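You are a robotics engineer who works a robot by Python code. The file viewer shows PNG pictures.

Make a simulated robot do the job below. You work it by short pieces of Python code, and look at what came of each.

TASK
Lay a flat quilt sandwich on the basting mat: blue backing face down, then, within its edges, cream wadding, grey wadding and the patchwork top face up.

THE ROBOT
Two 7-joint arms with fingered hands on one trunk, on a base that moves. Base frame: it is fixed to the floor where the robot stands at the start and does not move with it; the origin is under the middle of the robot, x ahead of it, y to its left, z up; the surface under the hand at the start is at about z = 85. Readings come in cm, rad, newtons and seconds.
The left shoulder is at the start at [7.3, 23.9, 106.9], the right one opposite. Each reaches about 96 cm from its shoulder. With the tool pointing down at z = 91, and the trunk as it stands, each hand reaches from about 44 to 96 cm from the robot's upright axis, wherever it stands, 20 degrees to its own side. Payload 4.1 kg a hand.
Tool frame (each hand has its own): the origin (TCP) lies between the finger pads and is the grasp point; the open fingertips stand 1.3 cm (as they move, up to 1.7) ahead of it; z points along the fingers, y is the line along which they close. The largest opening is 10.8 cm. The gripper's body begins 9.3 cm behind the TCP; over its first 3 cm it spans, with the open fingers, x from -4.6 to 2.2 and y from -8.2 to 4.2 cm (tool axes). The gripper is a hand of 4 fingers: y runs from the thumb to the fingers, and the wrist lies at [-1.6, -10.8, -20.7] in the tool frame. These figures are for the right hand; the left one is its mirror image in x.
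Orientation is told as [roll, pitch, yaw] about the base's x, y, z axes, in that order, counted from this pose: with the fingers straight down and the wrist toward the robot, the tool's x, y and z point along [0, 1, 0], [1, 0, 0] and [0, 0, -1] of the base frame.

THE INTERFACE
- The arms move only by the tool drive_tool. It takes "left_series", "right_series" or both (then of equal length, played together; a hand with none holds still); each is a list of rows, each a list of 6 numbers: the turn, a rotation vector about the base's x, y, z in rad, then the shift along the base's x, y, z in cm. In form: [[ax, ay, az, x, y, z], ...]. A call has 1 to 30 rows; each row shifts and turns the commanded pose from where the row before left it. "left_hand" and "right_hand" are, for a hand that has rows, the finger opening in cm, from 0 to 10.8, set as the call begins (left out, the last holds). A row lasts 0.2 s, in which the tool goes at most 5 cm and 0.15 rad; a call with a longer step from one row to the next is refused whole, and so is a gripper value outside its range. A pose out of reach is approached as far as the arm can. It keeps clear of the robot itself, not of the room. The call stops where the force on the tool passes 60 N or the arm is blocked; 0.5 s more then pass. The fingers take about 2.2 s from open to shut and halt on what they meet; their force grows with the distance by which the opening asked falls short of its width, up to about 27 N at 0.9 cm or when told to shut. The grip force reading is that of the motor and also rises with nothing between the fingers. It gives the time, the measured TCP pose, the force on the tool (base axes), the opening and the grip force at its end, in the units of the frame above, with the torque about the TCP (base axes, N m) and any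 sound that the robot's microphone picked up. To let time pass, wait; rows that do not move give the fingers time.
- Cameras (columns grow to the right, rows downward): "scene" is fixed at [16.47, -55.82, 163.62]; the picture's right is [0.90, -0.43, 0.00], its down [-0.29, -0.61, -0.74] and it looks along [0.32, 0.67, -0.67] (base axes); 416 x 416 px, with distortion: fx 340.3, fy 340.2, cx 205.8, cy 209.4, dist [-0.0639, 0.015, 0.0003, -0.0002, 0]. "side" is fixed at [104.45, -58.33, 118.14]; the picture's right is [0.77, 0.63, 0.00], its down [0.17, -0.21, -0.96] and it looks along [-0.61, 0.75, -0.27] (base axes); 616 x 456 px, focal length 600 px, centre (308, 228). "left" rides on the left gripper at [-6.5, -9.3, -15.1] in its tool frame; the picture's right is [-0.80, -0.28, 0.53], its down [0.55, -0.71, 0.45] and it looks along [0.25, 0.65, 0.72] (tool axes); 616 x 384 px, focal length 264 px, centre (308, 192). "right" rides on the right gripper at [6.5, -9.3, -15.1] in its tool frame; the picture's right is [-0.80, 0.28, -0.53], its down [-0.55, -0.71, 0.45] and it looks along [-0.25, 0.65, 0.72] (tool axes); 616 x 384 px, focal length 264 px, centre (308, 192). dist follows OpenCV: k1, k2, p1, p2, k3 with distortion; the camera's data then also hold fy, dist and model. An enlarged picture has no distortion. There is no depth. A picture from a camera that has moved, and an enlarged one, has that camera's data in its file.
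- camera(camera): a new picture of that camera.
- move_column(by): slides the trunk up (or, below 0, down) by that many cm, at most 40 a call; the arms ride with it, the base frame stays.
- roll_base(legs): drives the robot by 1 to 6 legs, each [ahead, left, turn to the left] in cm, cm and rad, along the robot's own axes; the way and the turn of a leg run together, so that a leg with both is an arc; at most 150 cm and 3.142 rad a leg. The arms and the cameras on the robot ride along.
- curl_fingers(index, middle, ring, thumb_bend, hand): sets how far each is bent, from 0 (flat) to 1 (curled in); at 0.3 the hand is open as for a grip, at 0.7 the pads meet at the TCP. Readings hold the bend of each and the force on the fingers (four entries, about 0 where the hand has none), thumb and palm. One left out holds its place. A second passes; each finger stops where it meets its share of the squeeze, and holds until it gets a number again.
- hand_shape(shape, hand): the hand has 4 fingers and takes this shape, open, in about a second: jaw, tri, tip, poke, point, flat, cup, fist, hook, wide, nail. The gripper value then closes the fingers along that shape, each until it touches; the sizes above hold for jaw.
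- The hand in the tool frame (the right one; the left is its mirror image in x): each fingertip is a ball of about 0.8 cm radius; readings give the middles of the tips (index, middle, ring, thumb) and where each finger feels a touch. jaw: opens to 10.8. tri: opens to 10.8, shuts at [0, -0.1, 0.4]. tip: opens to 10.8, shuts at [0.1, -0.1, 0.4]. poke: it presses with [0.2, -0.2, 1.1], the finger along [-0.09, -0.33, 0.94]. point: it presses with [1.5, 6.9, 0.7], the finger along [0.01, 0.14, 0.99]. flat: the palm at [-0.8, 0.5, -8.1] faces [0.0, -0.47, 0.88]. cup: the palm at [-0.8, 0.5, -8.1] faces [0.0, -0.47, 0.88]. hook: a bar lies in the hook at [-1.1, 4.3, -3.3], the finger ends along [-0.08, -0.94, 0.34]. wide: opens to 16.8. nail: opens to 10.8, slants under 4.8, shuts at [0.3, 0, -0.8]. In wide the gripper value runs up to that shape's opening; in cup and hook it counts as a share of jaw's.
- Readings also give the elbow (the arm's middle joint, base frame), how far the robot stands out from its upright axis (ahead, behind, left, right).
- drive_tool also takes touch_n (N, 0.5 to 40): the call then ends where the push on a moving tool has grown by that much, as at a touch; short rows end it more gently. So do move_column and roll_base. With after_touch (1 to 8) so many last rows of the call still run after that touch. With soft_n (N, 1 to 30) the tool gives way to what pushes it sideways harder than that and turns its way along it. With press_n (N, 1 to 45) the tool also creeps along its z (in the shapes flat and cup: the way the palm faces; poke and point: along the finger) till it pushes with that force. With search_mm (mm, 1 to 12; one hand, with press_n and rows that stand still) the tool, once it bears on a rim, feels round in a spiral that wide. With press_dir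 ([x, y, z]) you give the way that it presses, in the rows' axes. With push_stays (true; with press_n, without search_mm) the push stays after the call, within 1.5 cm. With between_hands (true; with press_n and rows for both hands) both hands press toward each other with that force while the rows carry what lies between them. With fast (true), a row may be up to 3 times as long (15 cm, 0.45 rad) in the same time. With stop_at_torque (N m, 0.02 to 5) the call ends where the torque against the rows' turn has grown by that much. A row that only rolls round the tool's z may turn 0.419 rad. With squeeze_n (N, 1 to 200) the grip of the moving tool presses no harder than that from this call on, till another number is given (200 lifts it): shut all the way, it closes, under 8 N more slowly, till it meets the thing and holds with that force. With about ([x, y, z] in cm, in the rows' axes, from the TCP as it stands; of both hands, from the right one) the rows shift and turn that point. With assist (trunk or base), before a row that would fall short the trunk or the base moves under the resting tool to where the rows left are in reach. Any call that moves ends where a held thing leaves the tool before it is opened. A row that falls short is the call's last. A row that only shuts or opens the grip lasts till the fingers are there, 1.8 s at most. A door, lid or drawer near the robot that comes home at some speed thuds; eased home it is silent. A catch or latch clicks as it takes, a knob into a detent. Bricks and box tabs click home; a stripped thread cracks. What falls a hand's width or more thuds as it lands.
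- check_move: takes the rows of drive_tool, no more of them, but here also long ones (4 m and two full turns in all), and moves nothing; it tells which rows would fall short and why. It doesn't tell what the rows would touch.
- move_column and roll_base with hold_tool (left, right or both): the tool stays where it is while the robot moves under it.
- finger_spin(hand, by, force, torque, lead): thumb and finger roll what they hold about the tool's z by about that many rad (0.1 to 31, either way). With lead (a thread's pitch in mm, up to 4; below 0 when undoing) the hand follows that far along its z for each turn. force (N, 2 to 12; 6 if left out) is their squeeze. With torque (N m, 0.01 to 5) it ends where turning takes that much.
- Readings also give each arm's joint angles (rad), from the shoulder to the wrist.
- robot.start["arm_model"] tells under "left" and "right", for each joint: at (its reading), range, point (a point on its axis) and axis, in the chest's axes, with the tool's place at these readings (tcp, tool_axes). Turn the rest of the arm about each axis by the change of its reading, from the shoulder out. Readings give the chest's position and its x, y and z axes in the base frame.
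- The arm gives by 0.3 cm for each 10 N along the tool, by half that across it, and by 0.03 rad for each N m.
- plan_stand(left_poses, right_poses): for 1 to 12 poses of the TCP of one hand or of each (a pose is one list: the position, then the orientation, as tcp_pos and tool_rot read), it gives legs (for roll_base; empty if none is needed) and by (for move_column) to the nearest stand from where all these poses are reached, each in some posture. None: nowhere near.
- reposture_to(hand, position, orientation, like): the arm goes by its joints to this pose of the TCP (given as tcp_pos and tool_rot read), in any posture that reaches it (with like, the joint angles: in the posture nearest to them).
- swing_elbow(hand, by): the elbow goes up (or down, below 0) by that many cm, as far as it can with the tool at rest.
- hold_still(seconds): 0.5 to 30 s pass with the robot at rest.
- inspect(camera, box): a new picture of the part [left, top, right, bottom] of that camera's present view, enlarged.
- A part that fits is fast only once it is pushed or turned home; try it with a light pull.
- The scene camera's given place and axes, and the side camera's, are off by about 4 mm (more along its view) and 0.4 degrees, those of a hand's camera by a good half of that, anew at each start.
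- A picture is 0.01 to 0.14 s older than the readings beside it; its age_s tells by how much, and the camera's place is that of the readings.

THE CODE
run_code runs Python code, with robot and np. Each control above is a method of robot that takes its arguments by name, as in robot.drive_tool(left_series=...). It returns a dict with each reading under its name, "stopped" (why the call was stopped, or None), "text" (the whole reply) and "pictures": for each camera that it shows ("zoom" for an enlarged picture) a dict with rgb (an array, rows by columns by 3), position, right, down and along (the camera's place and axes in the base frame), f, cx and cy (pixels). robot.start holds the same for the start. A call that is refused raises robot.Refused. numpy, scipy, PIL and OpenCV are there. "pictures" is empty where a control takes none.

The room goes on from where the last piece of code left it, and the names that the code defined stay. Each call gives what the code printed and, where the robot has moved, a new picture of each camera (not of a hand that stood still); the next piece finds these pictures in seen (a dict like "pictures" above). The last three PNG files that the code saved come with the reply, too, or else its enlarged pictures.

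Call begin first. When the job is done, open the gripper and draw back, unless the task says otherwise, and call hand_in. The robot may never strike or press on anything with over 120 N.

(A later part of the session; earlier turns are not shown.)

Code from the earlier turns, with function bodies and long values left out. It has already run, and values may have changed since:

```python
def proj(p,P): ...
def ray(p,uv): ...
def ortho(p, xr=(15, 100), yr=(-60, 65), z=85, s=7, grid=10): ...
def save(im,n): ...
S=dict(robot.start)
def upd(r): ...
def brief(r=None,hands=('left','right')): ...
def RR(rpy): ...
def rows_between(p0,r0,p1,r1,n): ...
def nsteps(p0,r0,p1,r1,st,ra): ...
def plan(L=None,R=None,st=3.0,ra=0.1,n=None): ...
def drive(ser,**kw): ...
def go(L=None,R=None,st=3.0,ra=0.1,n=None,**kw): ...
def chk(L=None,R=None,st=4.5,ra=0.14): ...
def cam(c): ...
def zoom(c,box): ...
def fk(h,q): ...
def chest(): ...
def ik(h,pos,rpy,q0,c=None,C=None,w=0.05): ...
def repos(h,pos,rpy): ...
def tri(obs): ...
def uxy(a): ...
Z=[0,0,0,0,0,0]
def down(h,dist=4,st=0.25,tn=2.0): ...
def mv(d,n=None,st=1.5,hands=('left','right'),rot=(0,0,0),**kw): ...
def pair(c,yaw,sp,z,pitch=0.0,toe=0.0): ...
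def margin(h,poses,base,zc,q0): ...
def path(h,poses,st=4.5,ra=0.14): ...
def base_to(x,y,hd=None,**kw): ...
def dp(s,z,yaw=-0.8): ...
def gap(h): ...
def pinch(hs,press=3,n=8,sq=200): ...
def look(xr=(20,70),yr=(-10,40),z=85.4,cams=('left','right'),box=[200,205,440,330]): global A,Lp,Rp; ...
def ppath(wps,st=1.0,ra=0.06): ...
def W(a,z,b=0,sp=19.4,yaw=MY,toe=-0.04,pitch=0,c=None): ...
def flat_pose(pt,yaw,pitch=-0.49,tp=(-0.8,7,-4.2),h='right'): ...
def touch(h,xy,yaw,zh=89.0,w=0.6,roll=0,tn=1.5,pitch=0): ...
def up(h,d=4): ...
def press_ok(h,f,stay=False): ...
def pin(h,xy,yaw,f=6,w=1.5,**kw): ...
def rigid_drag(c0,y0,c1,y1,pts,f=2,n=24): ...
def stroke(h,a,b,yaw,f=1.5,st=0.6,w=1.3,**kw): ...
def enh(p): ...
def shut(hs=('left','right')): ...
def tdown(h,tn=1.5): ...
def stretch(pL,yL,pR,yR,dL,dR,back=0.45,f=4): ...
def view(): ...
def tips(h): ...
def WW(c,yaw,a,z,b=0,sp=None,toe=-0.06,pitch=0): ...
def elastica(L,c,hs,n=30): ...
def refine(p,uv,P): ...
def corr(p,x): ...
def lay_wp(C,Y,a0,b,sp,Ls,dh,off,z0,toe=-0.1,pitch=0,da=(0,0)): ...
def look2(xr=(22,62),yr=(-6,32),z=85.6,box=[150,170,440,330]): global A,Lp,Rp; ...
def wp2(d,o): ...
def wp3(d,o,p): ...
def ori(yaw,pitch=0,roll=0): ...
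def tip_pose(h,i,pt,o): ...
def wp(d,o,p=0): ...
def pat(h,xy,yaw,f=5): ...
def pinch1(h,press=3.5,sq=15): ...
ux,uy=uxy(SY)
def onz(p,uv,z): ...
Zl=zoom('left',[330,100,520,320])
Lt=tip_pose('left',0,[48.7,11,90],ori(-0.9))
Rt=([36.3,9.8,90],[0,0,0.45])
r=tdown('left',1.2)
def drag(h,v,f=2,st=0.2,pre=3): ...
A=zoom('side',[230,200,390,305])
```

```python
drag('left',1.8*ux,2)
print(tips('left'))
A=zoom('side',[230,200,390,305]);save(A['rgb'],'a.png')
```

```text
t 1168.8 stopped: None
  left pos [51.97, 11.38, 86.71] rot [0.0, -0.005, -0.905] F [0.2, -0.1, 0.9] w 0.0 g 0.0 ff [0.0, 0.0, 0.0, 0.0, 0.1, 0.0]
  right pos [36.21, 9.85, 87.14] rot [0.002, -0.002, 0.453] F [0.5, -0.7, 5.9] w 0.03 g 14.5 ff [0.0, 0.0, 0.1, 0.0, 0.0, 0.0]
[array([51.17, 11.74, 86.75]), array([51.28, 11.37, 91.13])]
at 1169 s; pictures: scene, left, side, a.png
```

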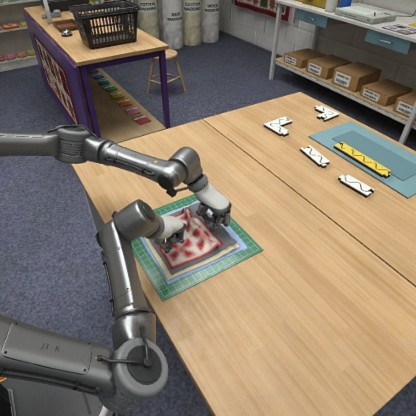

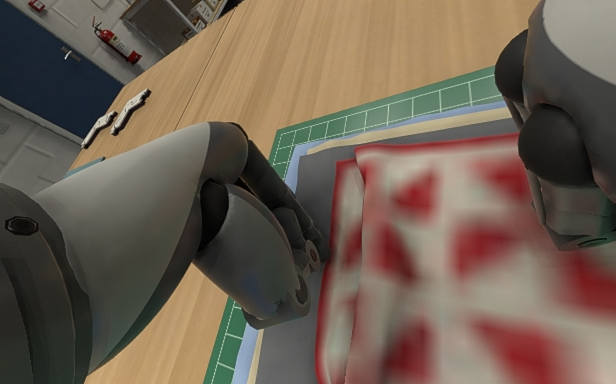

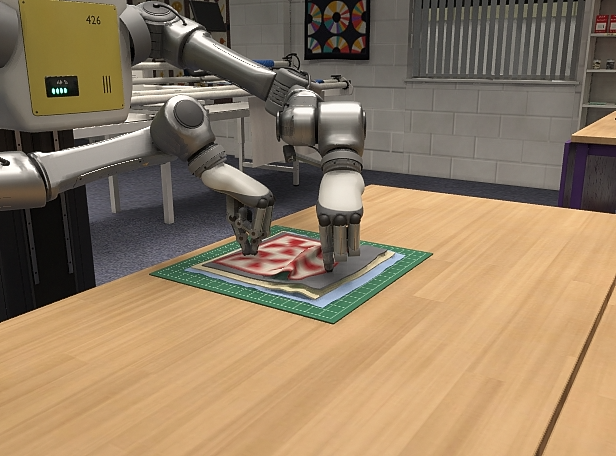

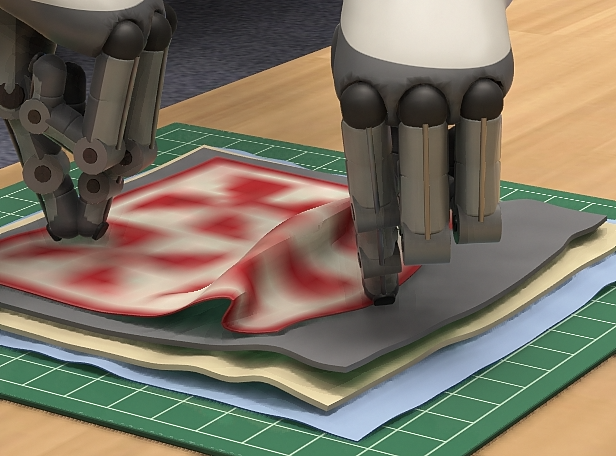

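```python
mv([0,0,0.8],n=4,hands=('left',));up('left',5)
brief()
def lk(h='left',xr=(38,60),yr=(-2,28),z=86.3,box=[230,200,390,305]):
    global A,P_
    P_=cam(h);A=zoom('side',box)
    save(ortho(P_,xr,yr,z=z,s=22,grid=2),'o.png');save(A['rgb'],'a.png')
lk()
print(tips('left'))
```

```text
t 1171.6 stopped: None
  left pos [52.03, 11.4, 92.34] rot [0.002, -0.005, -0.905] F [-0.2, 0.6, 0.5] w 0.0 g 0.0 ff [0.0, 0.0, 0.0, 0.0, 0.0, 0.0]
  right pos [36.21, 9.85, 87.14] rot [0.002, -0.002, 0.453] F [0.3, -0.3, 7.0] w 0.03 g 15.1 ff [0.0, 0.0, 0.2, 0.1, 0.0, 0.0]
[array([51.84, 11.29, 92.05]), array([51.33, 11.39, 96.76])]
at 1172 s; pictures: scene, left, side, o.png, a.png
```

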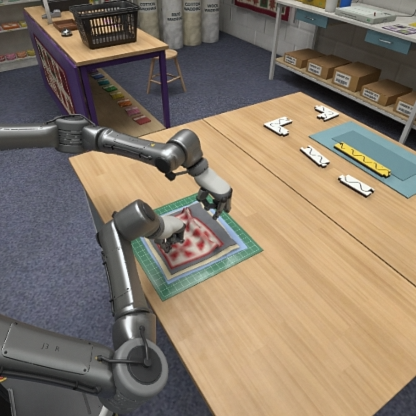

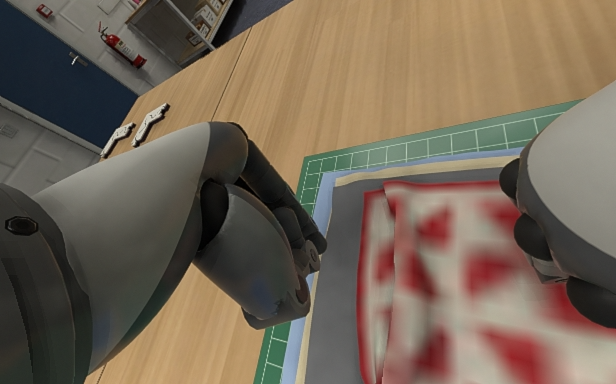

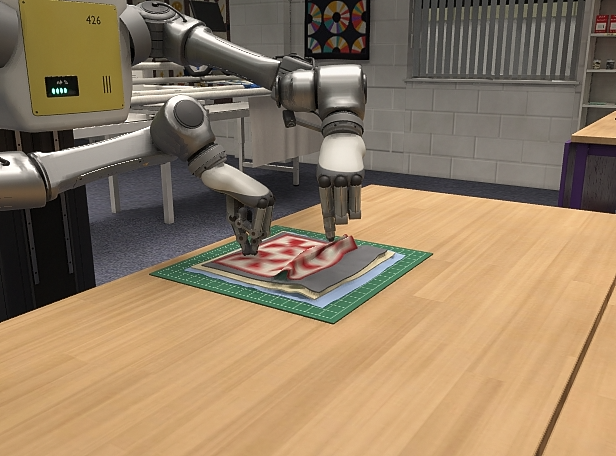

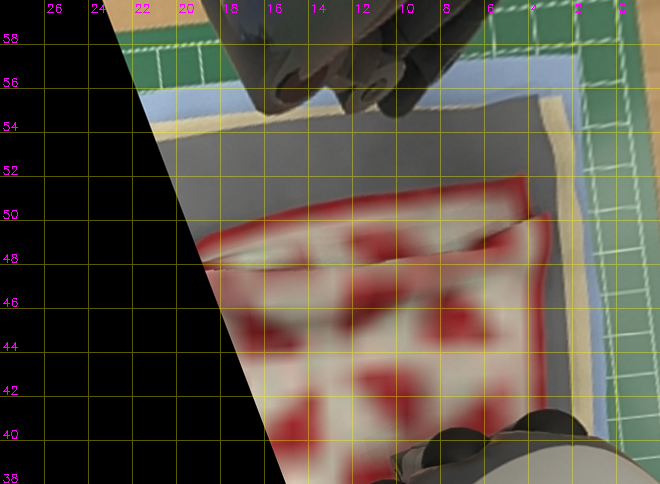

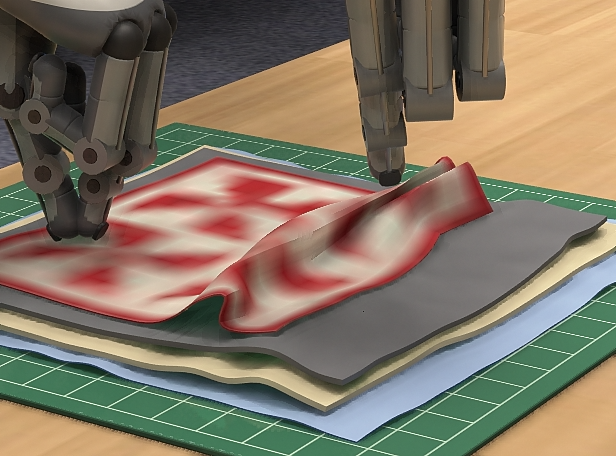

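```python
def stroke(h,xy,v,yaw,f=2.5,zs=90,lift=5):
    key='L' if h=='left' else 'R'
    T=tip_pose(h,0,[*xy,zs],ori(yaw))
    go(**{key:T},st=1.5,ra=0.1)
    e=np.array([*xy,zs])-tips(h)[0]
    if np.linalg.norm(e[:2])>0.15: mv([e[0],e[1],0],hands=(h,))
    tdown(h,1.2);print('down',tips(h)[0].round(2))
    o='right' if h=='left' else 'left'
    print('pin',S[o+'_contact_force'])
    drag(h,v,f);print('end',tips(h)[0].round(2))
    mv([0,0,0.8],n=4,hands=(h,));up(h,lift)
stroke('left',(48.8,15.0),2.4*ux,-0.9,f=3)
lk()
```

```text
down [48.63 14.93 86.85]
pin [0.6, 0.3, 6.2]
t 1180.2 stopped: None
  left pos [51.28, 15.35, 86.72] rot [-0.001, 0.002, -0.904] F [-1.7, -0.2, 2.5] w 0.0 g 0.0 ff [0.1, 0.0, 0.1, 0.0, 0.0, 0.0]
  right pos [36.19, 9.84, 87.13] rot [0.002, -0.004, 0.453] F [0.6, 0.6, 6.2] w 0.03 g 14.9 ff [0.1, 0.0, 0.0, 0.0, 0.0, 0.0]
end [50.53 15.62 86.72]
at 1183 s; pictures: scene, left, side, o.png, a.png
```

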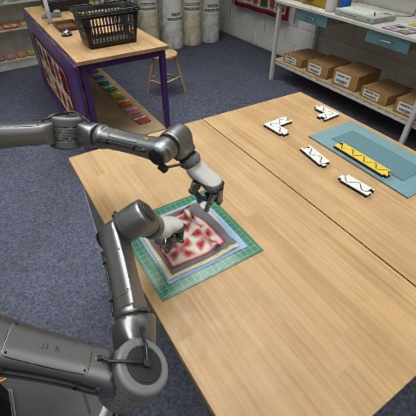

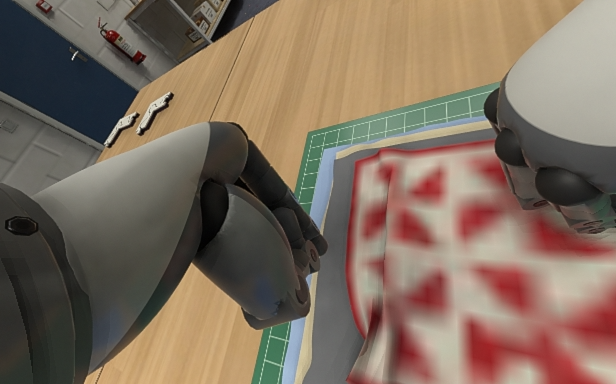

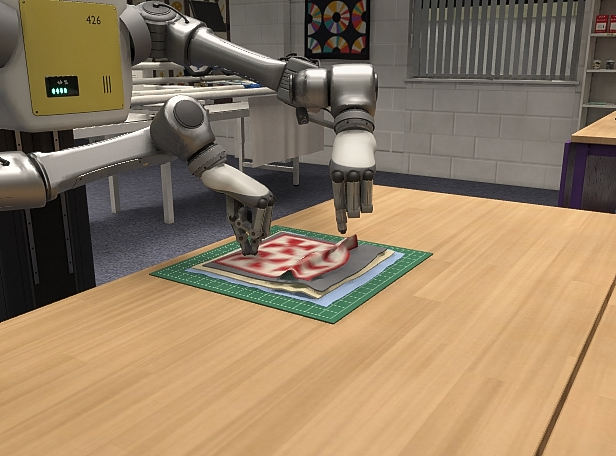

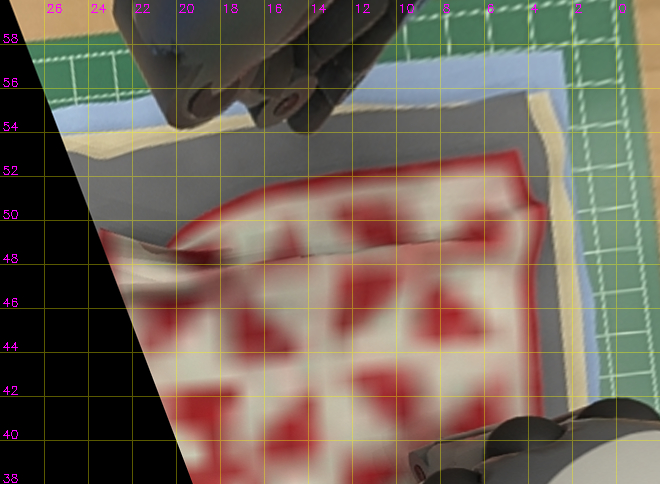

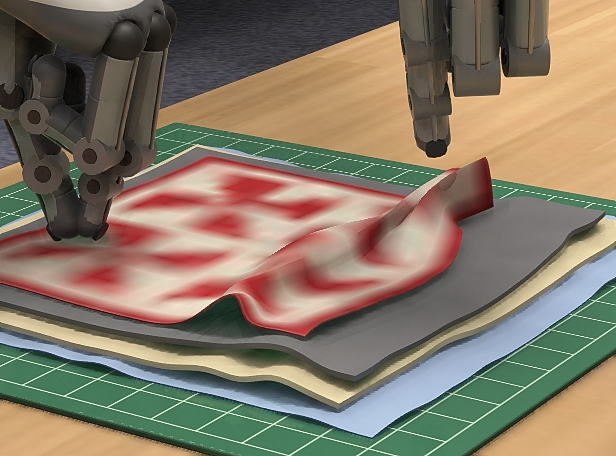

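```python
mv([0,0,0.8],n=4,hands=('right',));up('right',6)
go(L=([54,30,97],ori(-0.9)),R=([37,6,96],[0,0,0.45]),st=2,ra=0.1)
Lp=cam('left');Rp=cam('right')
uv,_=proj(Lp,np.array([48,21,87.]));print(uv)
Zl=zoom('left',[uv[0]-70,uv[1]-50,uv[0]+70,uv[1]+50]);save(Zl['rgb'],'b.png')
A=zoom('side',[300,215,380,275]);save(A['rgb'],'a.png')
save(np.hstack([ortho(p,(26,62),(-4,32),z=86.2,s=17,grid=5) for p in (Lp,Rp)]),'o.png')
```

```text
[441.32 192.54]
at 1189 s; pictures: scene, right, left, side, b.png, a.png, o.png
```

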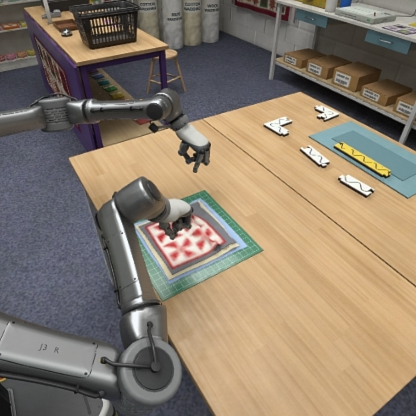

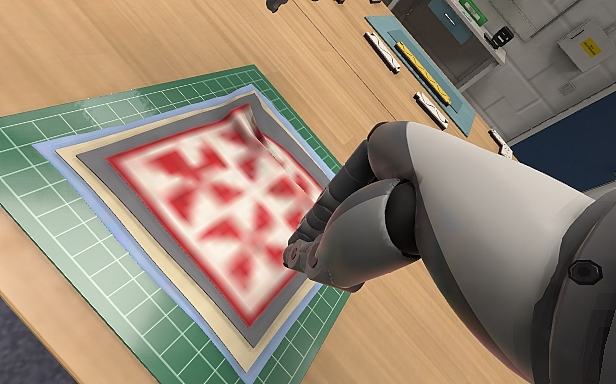

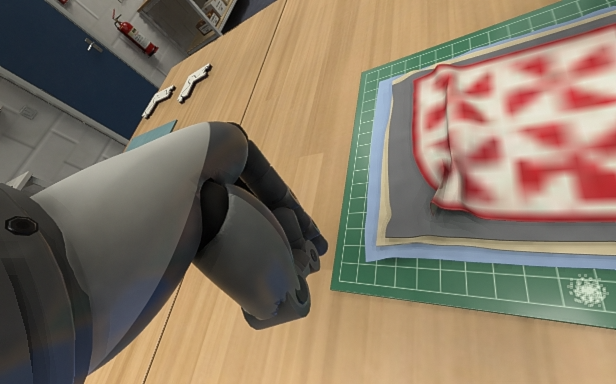

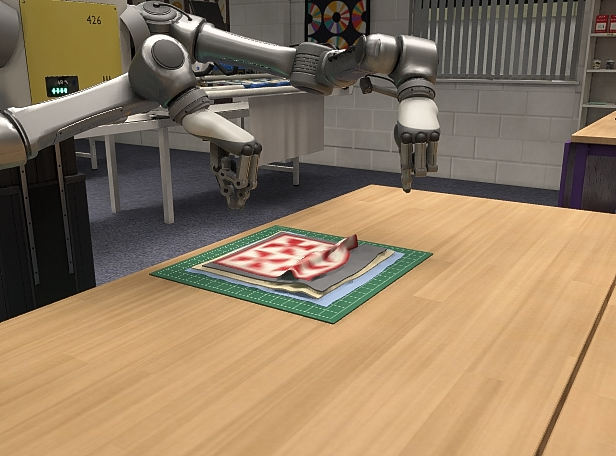

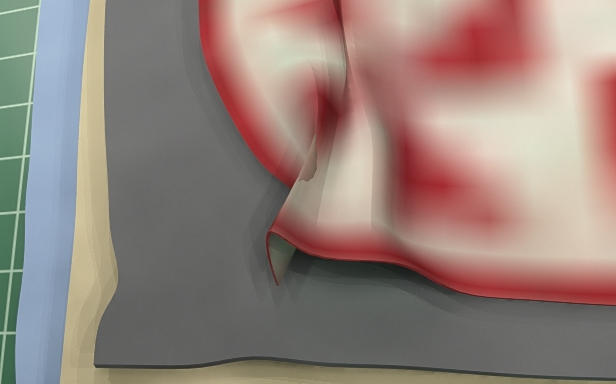

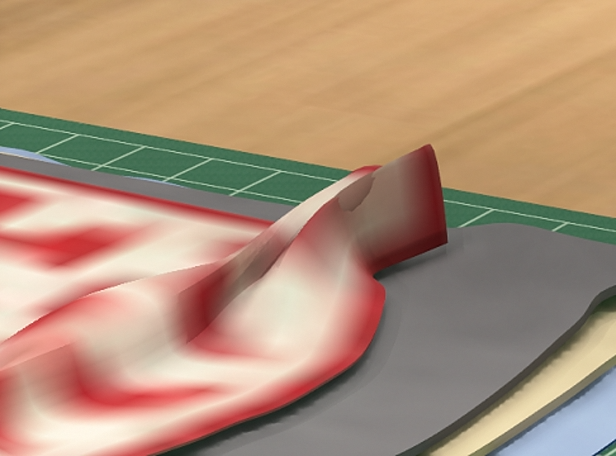

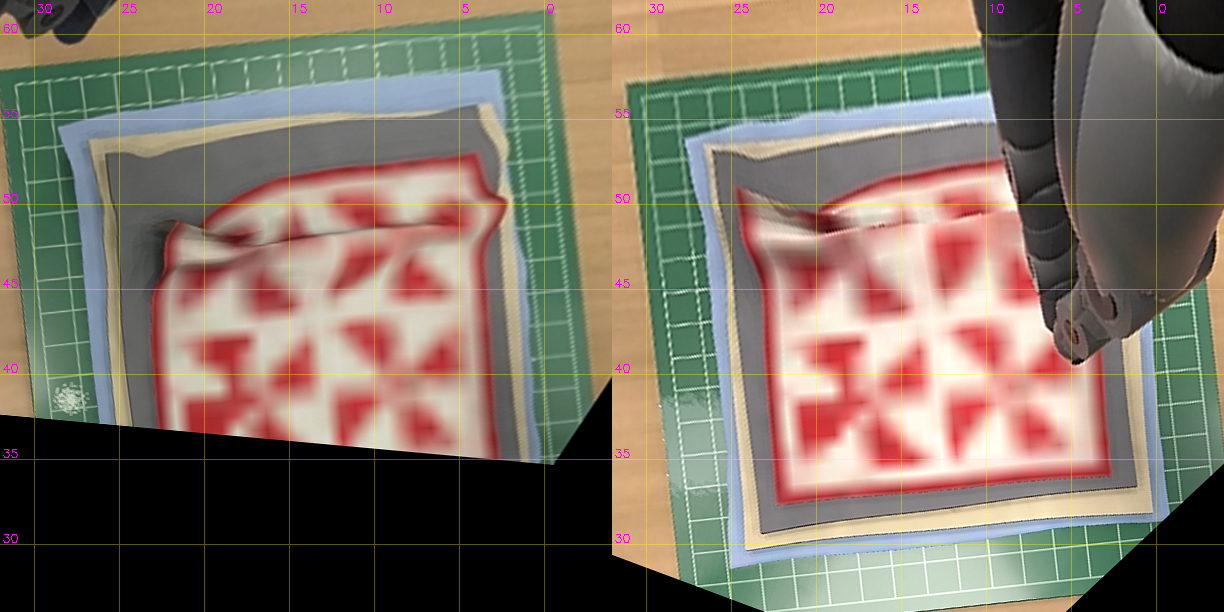

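```python
def rpin(xy,yaw=0.5,f=6,h='right'):
    key='L' if h=='left' else 'R'
    go(**{key:([*xy,90],[0,0,yaw])},st=2,ra=0.1)
    assert np.linalg.norm(np.array(S[h+'_tcp_pos'][:2])-xy)<0.6,S[h+'_tcp_pos']
    tdown(h);press_ok(h,f,True)
go(L=([53,22,95],ori(-0.9)),st=2)
rpin((35.5,16.3))
stroke('left',(49.5,17.0),2.6*uxy(0.1)[0],-0.9,f=3,zs=90.5)
lk(box=[270,210,390,295])
```

```text
t 1196.3 stopped: None
  right pos [35.54, 16.41, 87.1] rot [-0.006, -0.004, 0.495] F [0.3, -0.6, 6.2] w 0.03 g 15.3 ff [0.0, 0.0, 0.0, 0.0, 0.0, 0.0]
down [49.6  16.78 86.72]
pin [1.7, 0.8, 5.3]
t 1205.8 stopped: None
  left pos [52.33, 17.28, 87.06] rot [0.002, -0.004, -0.897] F [-0.5, 0.1, 2.5] w 0.0 g 0.1 ff [0.0, 0.0, 0.0, 0.0, 0.0, 0.0]
  right pos [35.56, 16.41, 87.1] rot [-0.006, -0.004, 0.495] F [-0.8, 0.9, 5.9] w 0.03 g 15.0 ff [0.1, 0.1, 0.0, 0.0, 0.0, 0.0]
end [52.26 16.93 86.69]
at 1209 s; pictures: scene, right, left, side, o.png, a.png
```

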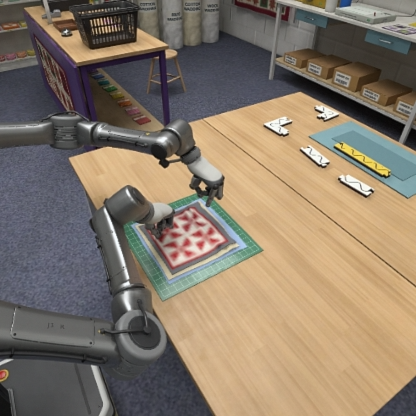

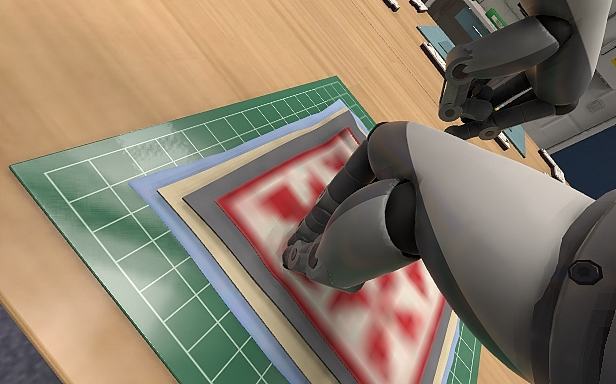

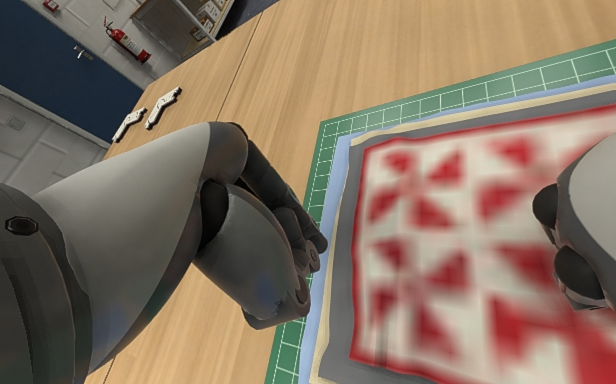

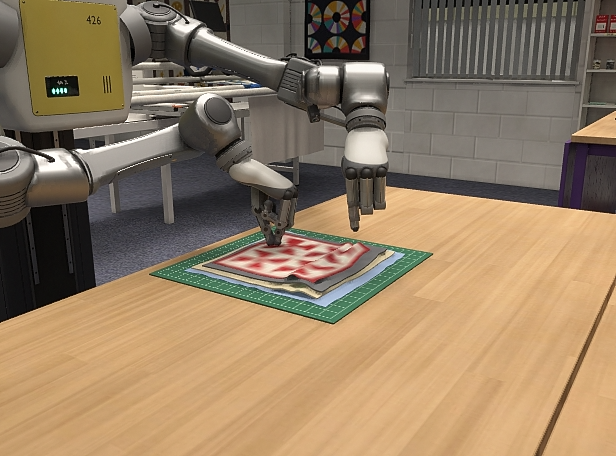

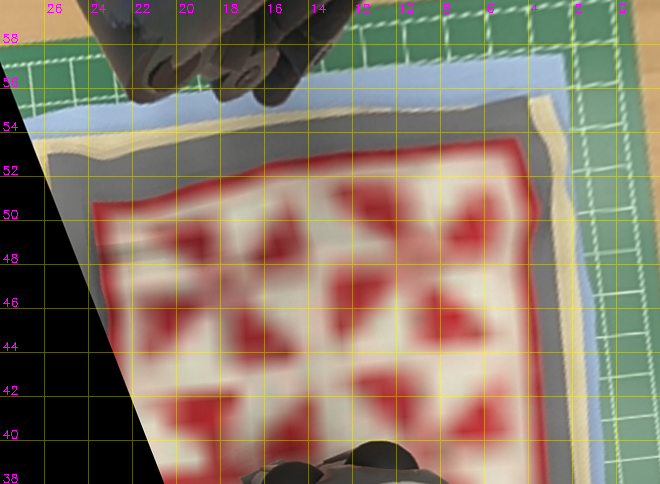

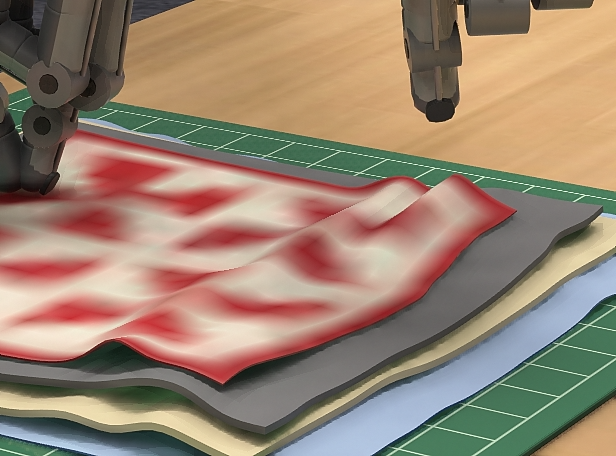

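```python
mv([0,0,0.8],n=4,hands=('right',));up('right',3)
go(L=([52,24,93],ori(-0.9)),st=2)
rpin((35.0,20.0))
stroke('left',(49.6,21.8),2.1*uxy(0.1)[0],-0.9,f=3,zs=90)
lk(box=[270,210,390,295])
```

```text
t 1218.4 stopped: None
  right pos [35.05, 20.09, 87.14] rot [0.001, 0.002, 0.503] F [1.6, -1.1, 5.6] w 0.03 g 15.0 ff [0.1, 0.0, 0.0, 0.0, 0.0, 0.0]
down [49.77 21.89 86.82]
pin [0.7, 0.0, 5.2]
t 1226.7 stopped: None
  left pos [51.87, 22.42, 86.97] rot [-0.001, -0.002, -0.9] F [-2.1, 0.1, 3.9] w 0.0 g 0.1 ff [0.1, 0.0, 0.1, 0.1, 0.1, 0.1]
  right pos [35.05, 20.08, 87.14] rot [0.0, 0.001, 0.507] F [0.6, -0.1, 5.2] w 0.03 g 15.3 ff [0.1, 0.0, 0.0, 0.2, 0.1, 0.1]
end [51.85 22.22 86.58]
at 1230 s; pictures: scene, right, left, side, o.png, a.png
```

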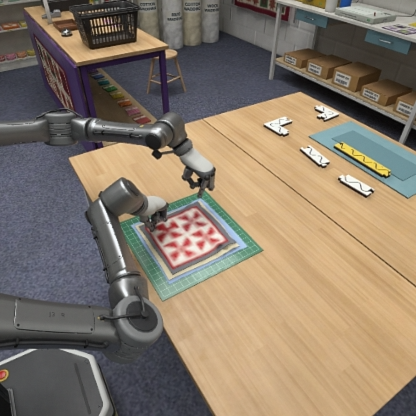

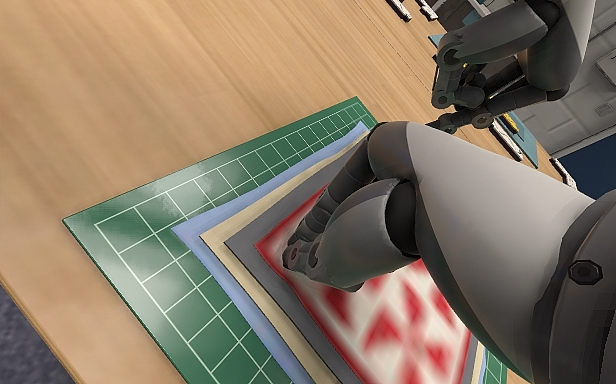

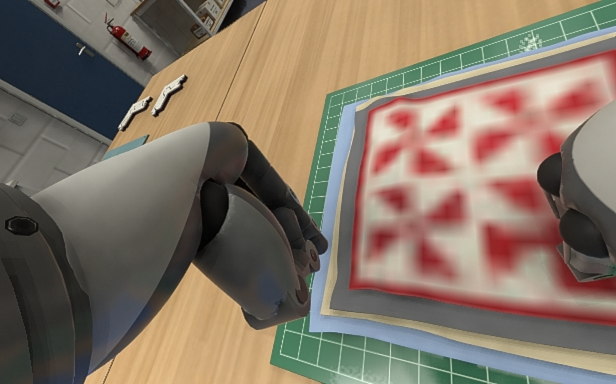

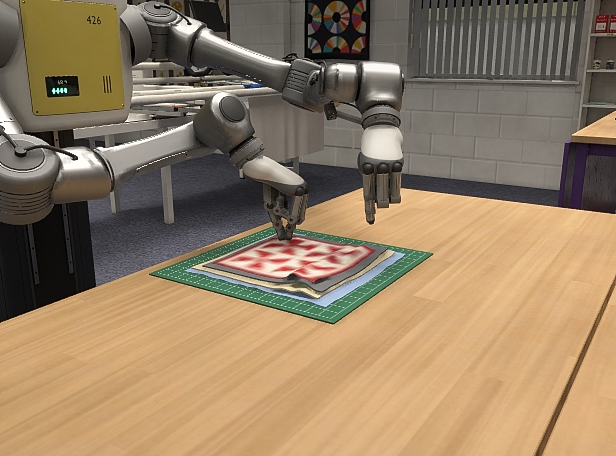

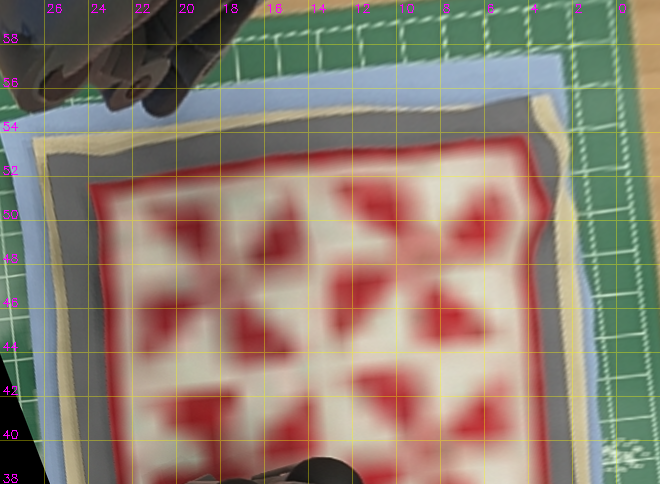

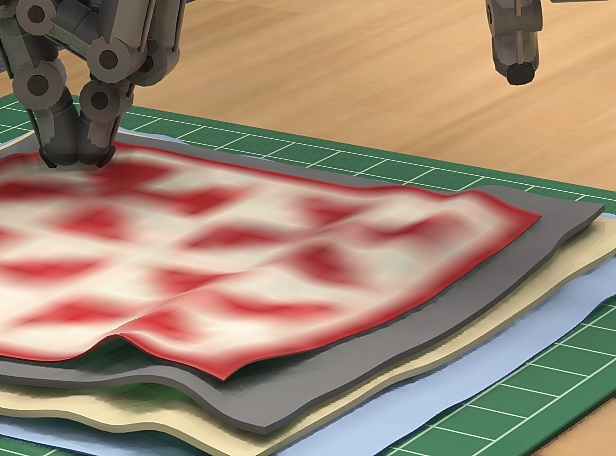

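```python
mv([0,0,0.8],n=4,hands=('right',));up('right',3)
go(L=([54,9,93],ori(-0.9)),R=([36.5,5.0,91],[0,0,0.45]),st=2)
rpin((36.8,5.0),yaw=0.45)
stroke('left',(51.9,5.6),1.7*uxy(0.06)[0],-0.9,f=3,zs=90)
lk(box=[250,215,370,305])
```

```text
t 1240.1 stopped: None
  right pos [37.03, 5.03, 87.1] rot [0.0, -0.003, 0.449] F [0.2, 0.7, 5.9] w 0.03 g 15.5 ff [0.1, 0.0, 0.0, 0.0, 0.2, 0.0]
down [51.61  5.79 86.87]
pin [1.5, 0.7, 5.4]
t 1248.4 stopped: None
  left pos [53.65, 5.87, 86.99] rot [0.001, 0.0, -0.9] F [-0.8, 0.1, 1.4] w 0.0 g 0.1 ff [0.0, 0.0, 0.0, 0.1, 0.1, 0.0]
  right pos [36.94, 5.15, 87.16] rot [0.0, -0.003, 0.449] F [0.8, 0.8, 6.5] w 0.03 g 15.2 ff [0.0, 0.1, 0.0, 0.0, 0.0, 0.1]
end [53.48  5.73 86.75]
at 1251 s; pictures: scene, right, left, side, o.png, a.png
```

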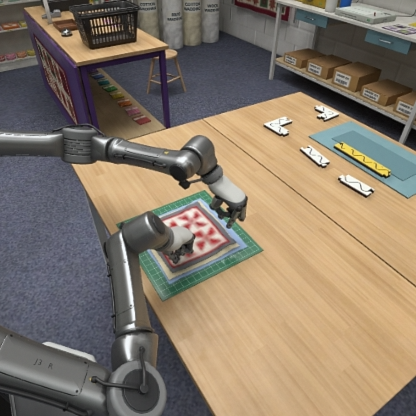

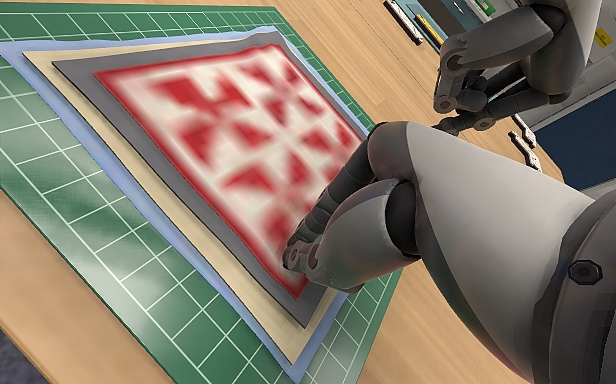

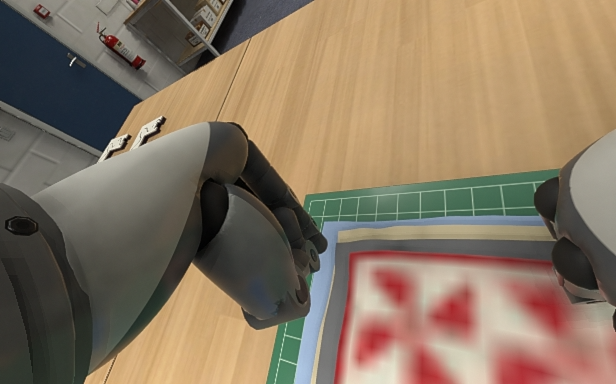

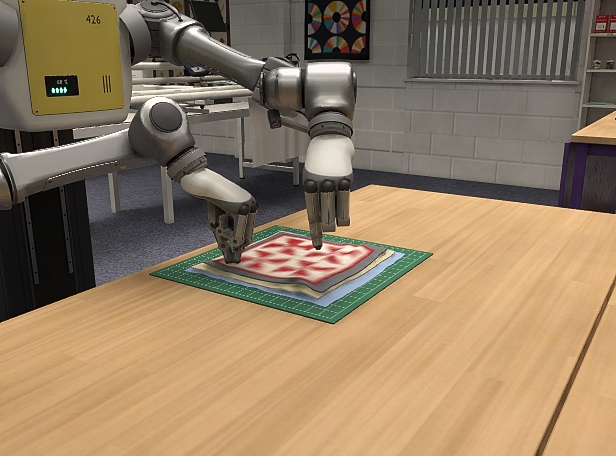

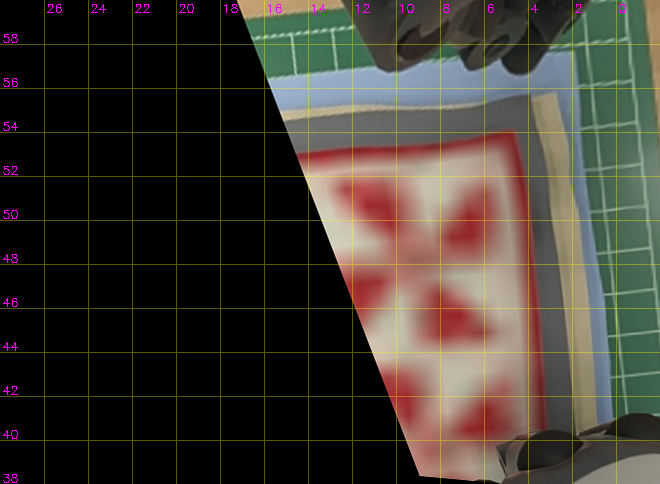

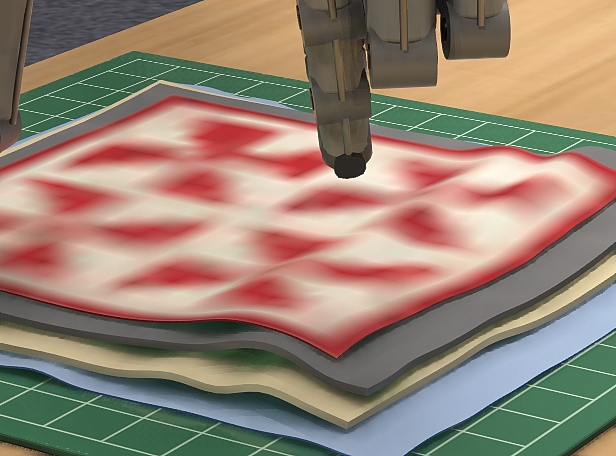

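```python
mv([0,0,0.8],n=4,hands=('right',));up('right',5)
go(L=([50,25,100],ori(-0.5)),R=([38,0,99],[0,0,0.3]),st=2.5,ra=0.12)
view()
A=zoom('side',[170,210,420,320]);save(A['rgb'],'a.png')
B=zoom('side',[290,222,410,312]);save(B['rgb'],'b.png')
save(np.hstack([ortho(p,(26,62),(-4,32),z=86.0,s=17,grid=5) for p in (Lp,Rp)]),'o.png')
```

```text
at 1259 s; pictures: scene, right, left, side, a.png, b.png, o.png
```

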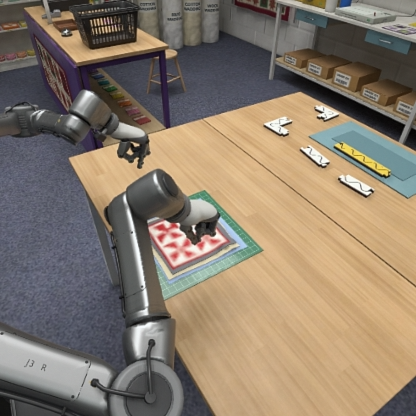

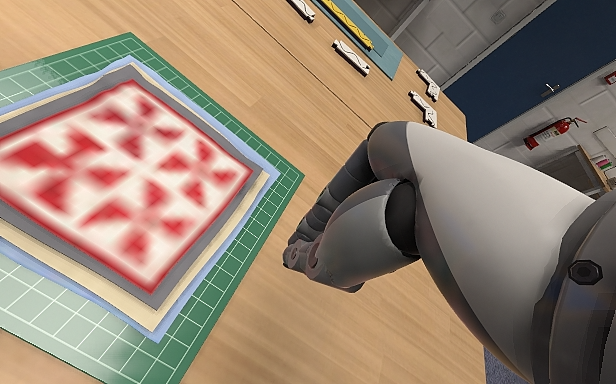

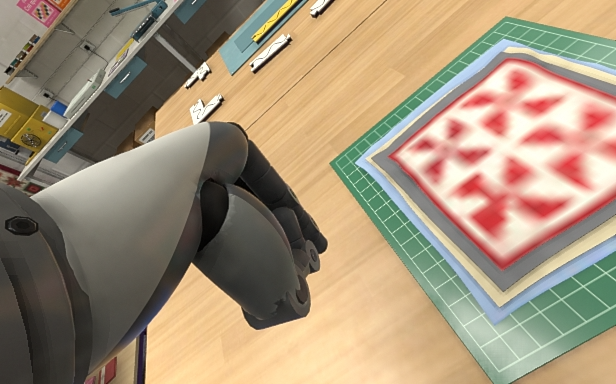

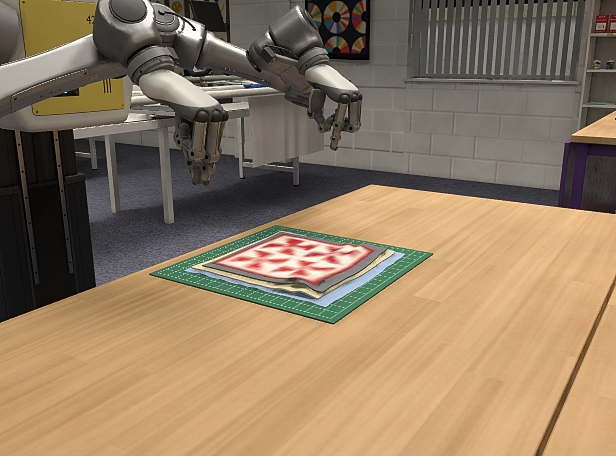

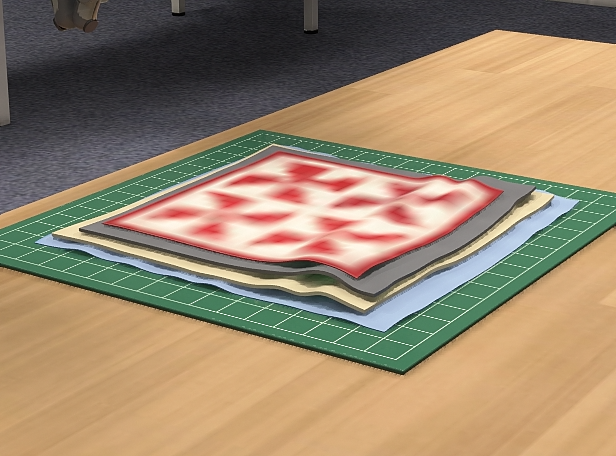

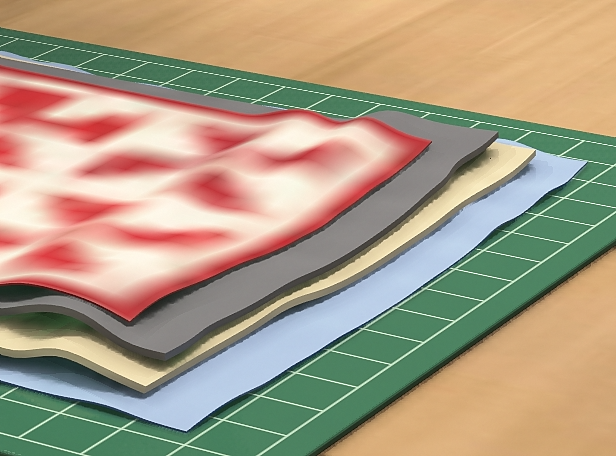

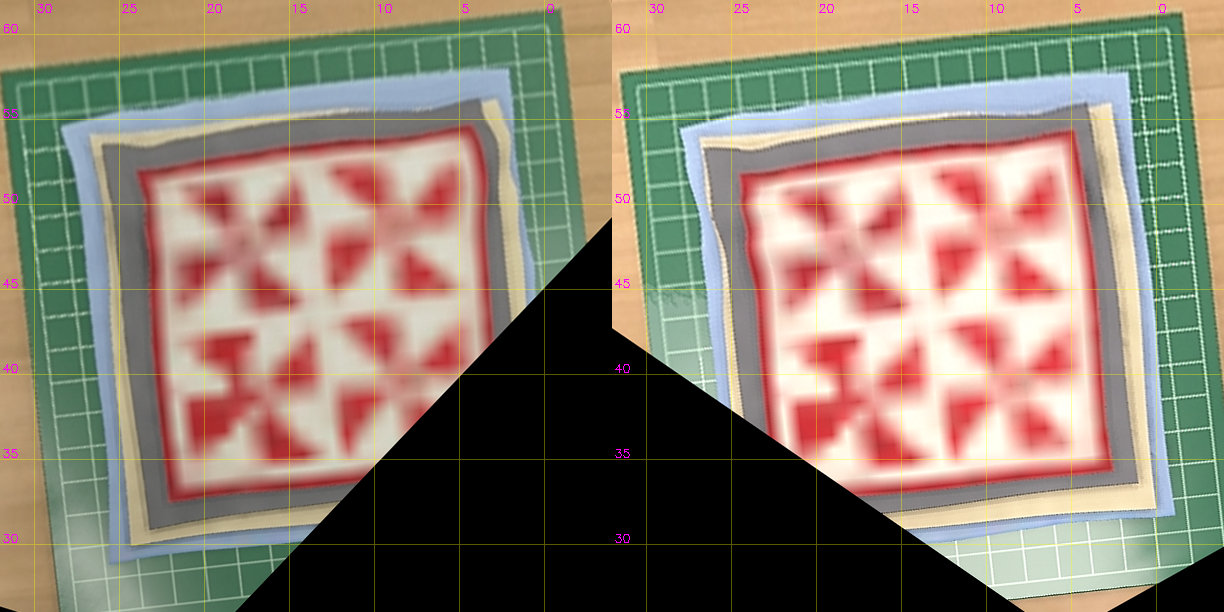

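```python
go(L=([50,27,98],ori(-0.8)),R=([36,8,98],[0,0,0.45]),st=2.5,ra=0.12)
go(L=([52,25,94],ori(-0.9)),R=([35.2,20.3,93],[0,0,0.5]),st=2,ra=0.1)
rpin((35.2,20.5))
stroke('left',(50.0,22.5),1.7*uxy(0.1)[0],-0.9,f=3.5,zs=90)
lk(box=[290,222,410,312])
```

```text
t 1269.3 stopped: None
  right pos [35.33, 20.39, 87.15] rot [0.003, -0.001, 0.499] F [1.4, 1.1, 5.6] w 0.03 g 15.1 ff [0.1, 0.1, 0.1, 0.1, 0.0, 0.0]
down [50.02 22.49 87.01]
pin [0.2, 0.1, 6.8]
t 1277.5 stopped: None
  left pos [51.9, 22.88, 86.97] rot [-0.001, 0.003, -0.9] F [-2.9, 0.2, 3.6] w 0.0 g 0.1 ff [0.0, 0.0, 0.0, 0.0, 0.0, 0.0]
  right pos [35.36, 20.41, 87.15] rot [0.003, -0.003, 0.499] F [1.2, -0.3, 6.4] w 0.03 g 15.2 ff [0.0, 0.0, 0.0, 0.0, 0.0, 0.1]
end [51.68 22.68 86.75]
at 1280 s; pictures: scene, right, left, side, o.png, a.png
```

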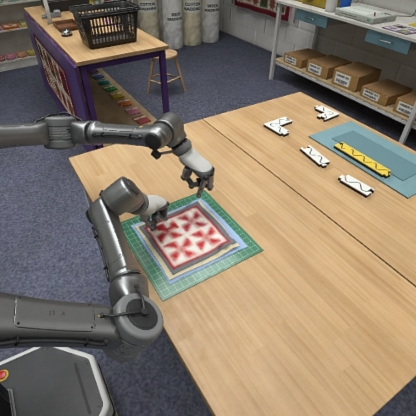

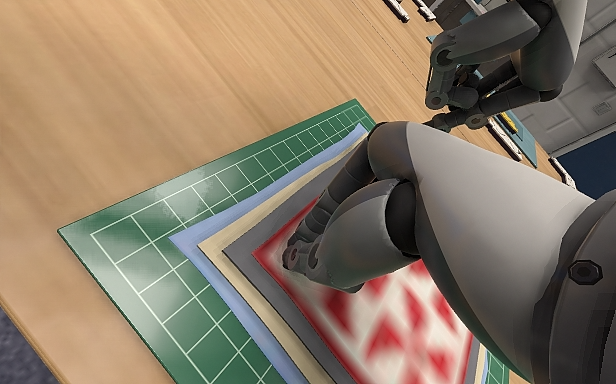

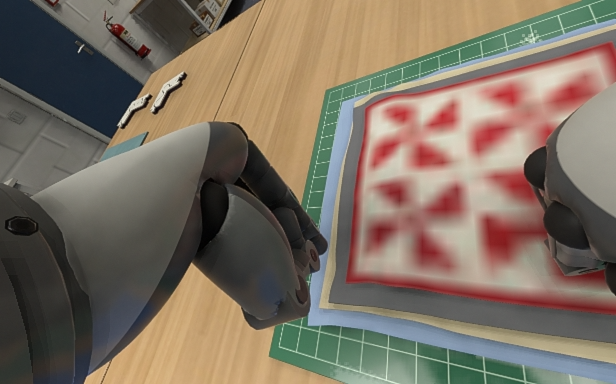

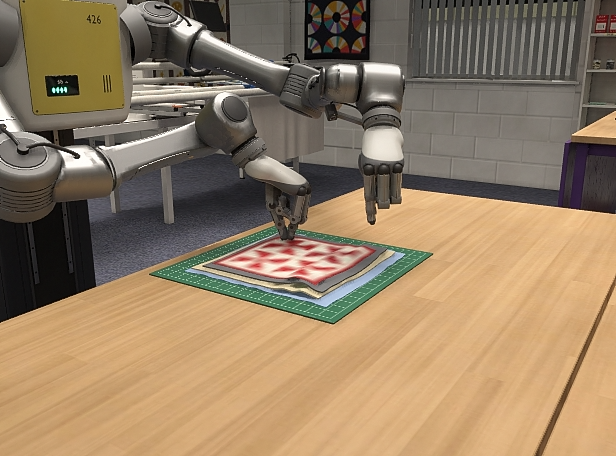

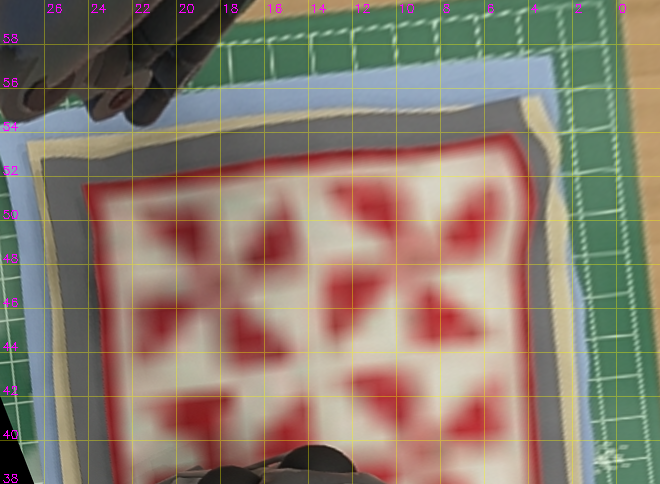

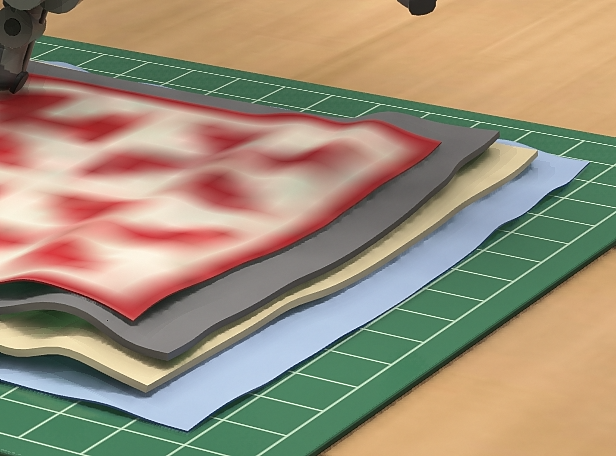

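```python
mv([0,0,0.8],n=4,hands=('right',));up('right',5)
go(L=([50,32,100],ori(-0.5)),st=2.5,ra=0.12)
go(R=([51.5,4.6,93],[0,0,0.3]),st=2.5,ra=0.12)
B0=zoom('side',[260,250,370,325])
go(R=([51.6,4.7,90],[0,0,0.3]),st=2)
tdown('right');press_ok('right',6)
upd(robot.drive_tool(right_series=[Z]*25,press_n=6));brief(None,('right',))
B1=zoom('side',[260,250,370,325])
mv([0,0,0.8],n=8,hands=('right',));up('right',6)
robot.hold_still(seconds=3)
B2=zoom('side',[260,250,370,325])
save(np.vstack([B0['rgb'][:330],B1['rgb'][:330],B2['rgb'][:330]]),'a.png')
```

```text
t 1293.3 stopped: None
  right pos [51.77, 4.77, 87.14] rot [0.0, -0.001, 0.303] F [0.6, -0.5, 5.8] w 0.03 g 14.6 ff [0.0, 0.0, 0.0, 0.0, 0.0, 0.0]
t 1298.8 stopped: None
  right pos [51.78, 4.77, 87.13] rot [0.0, -0.001, 0.303] F [1.5, 0.0, 5.7] w 0.03 g 15.2 ff [0.0, 0.0, 0.1, 0.0, 0.0, 0.0]
at 1306 s; pictures: scene, right, left, side, a.png
```

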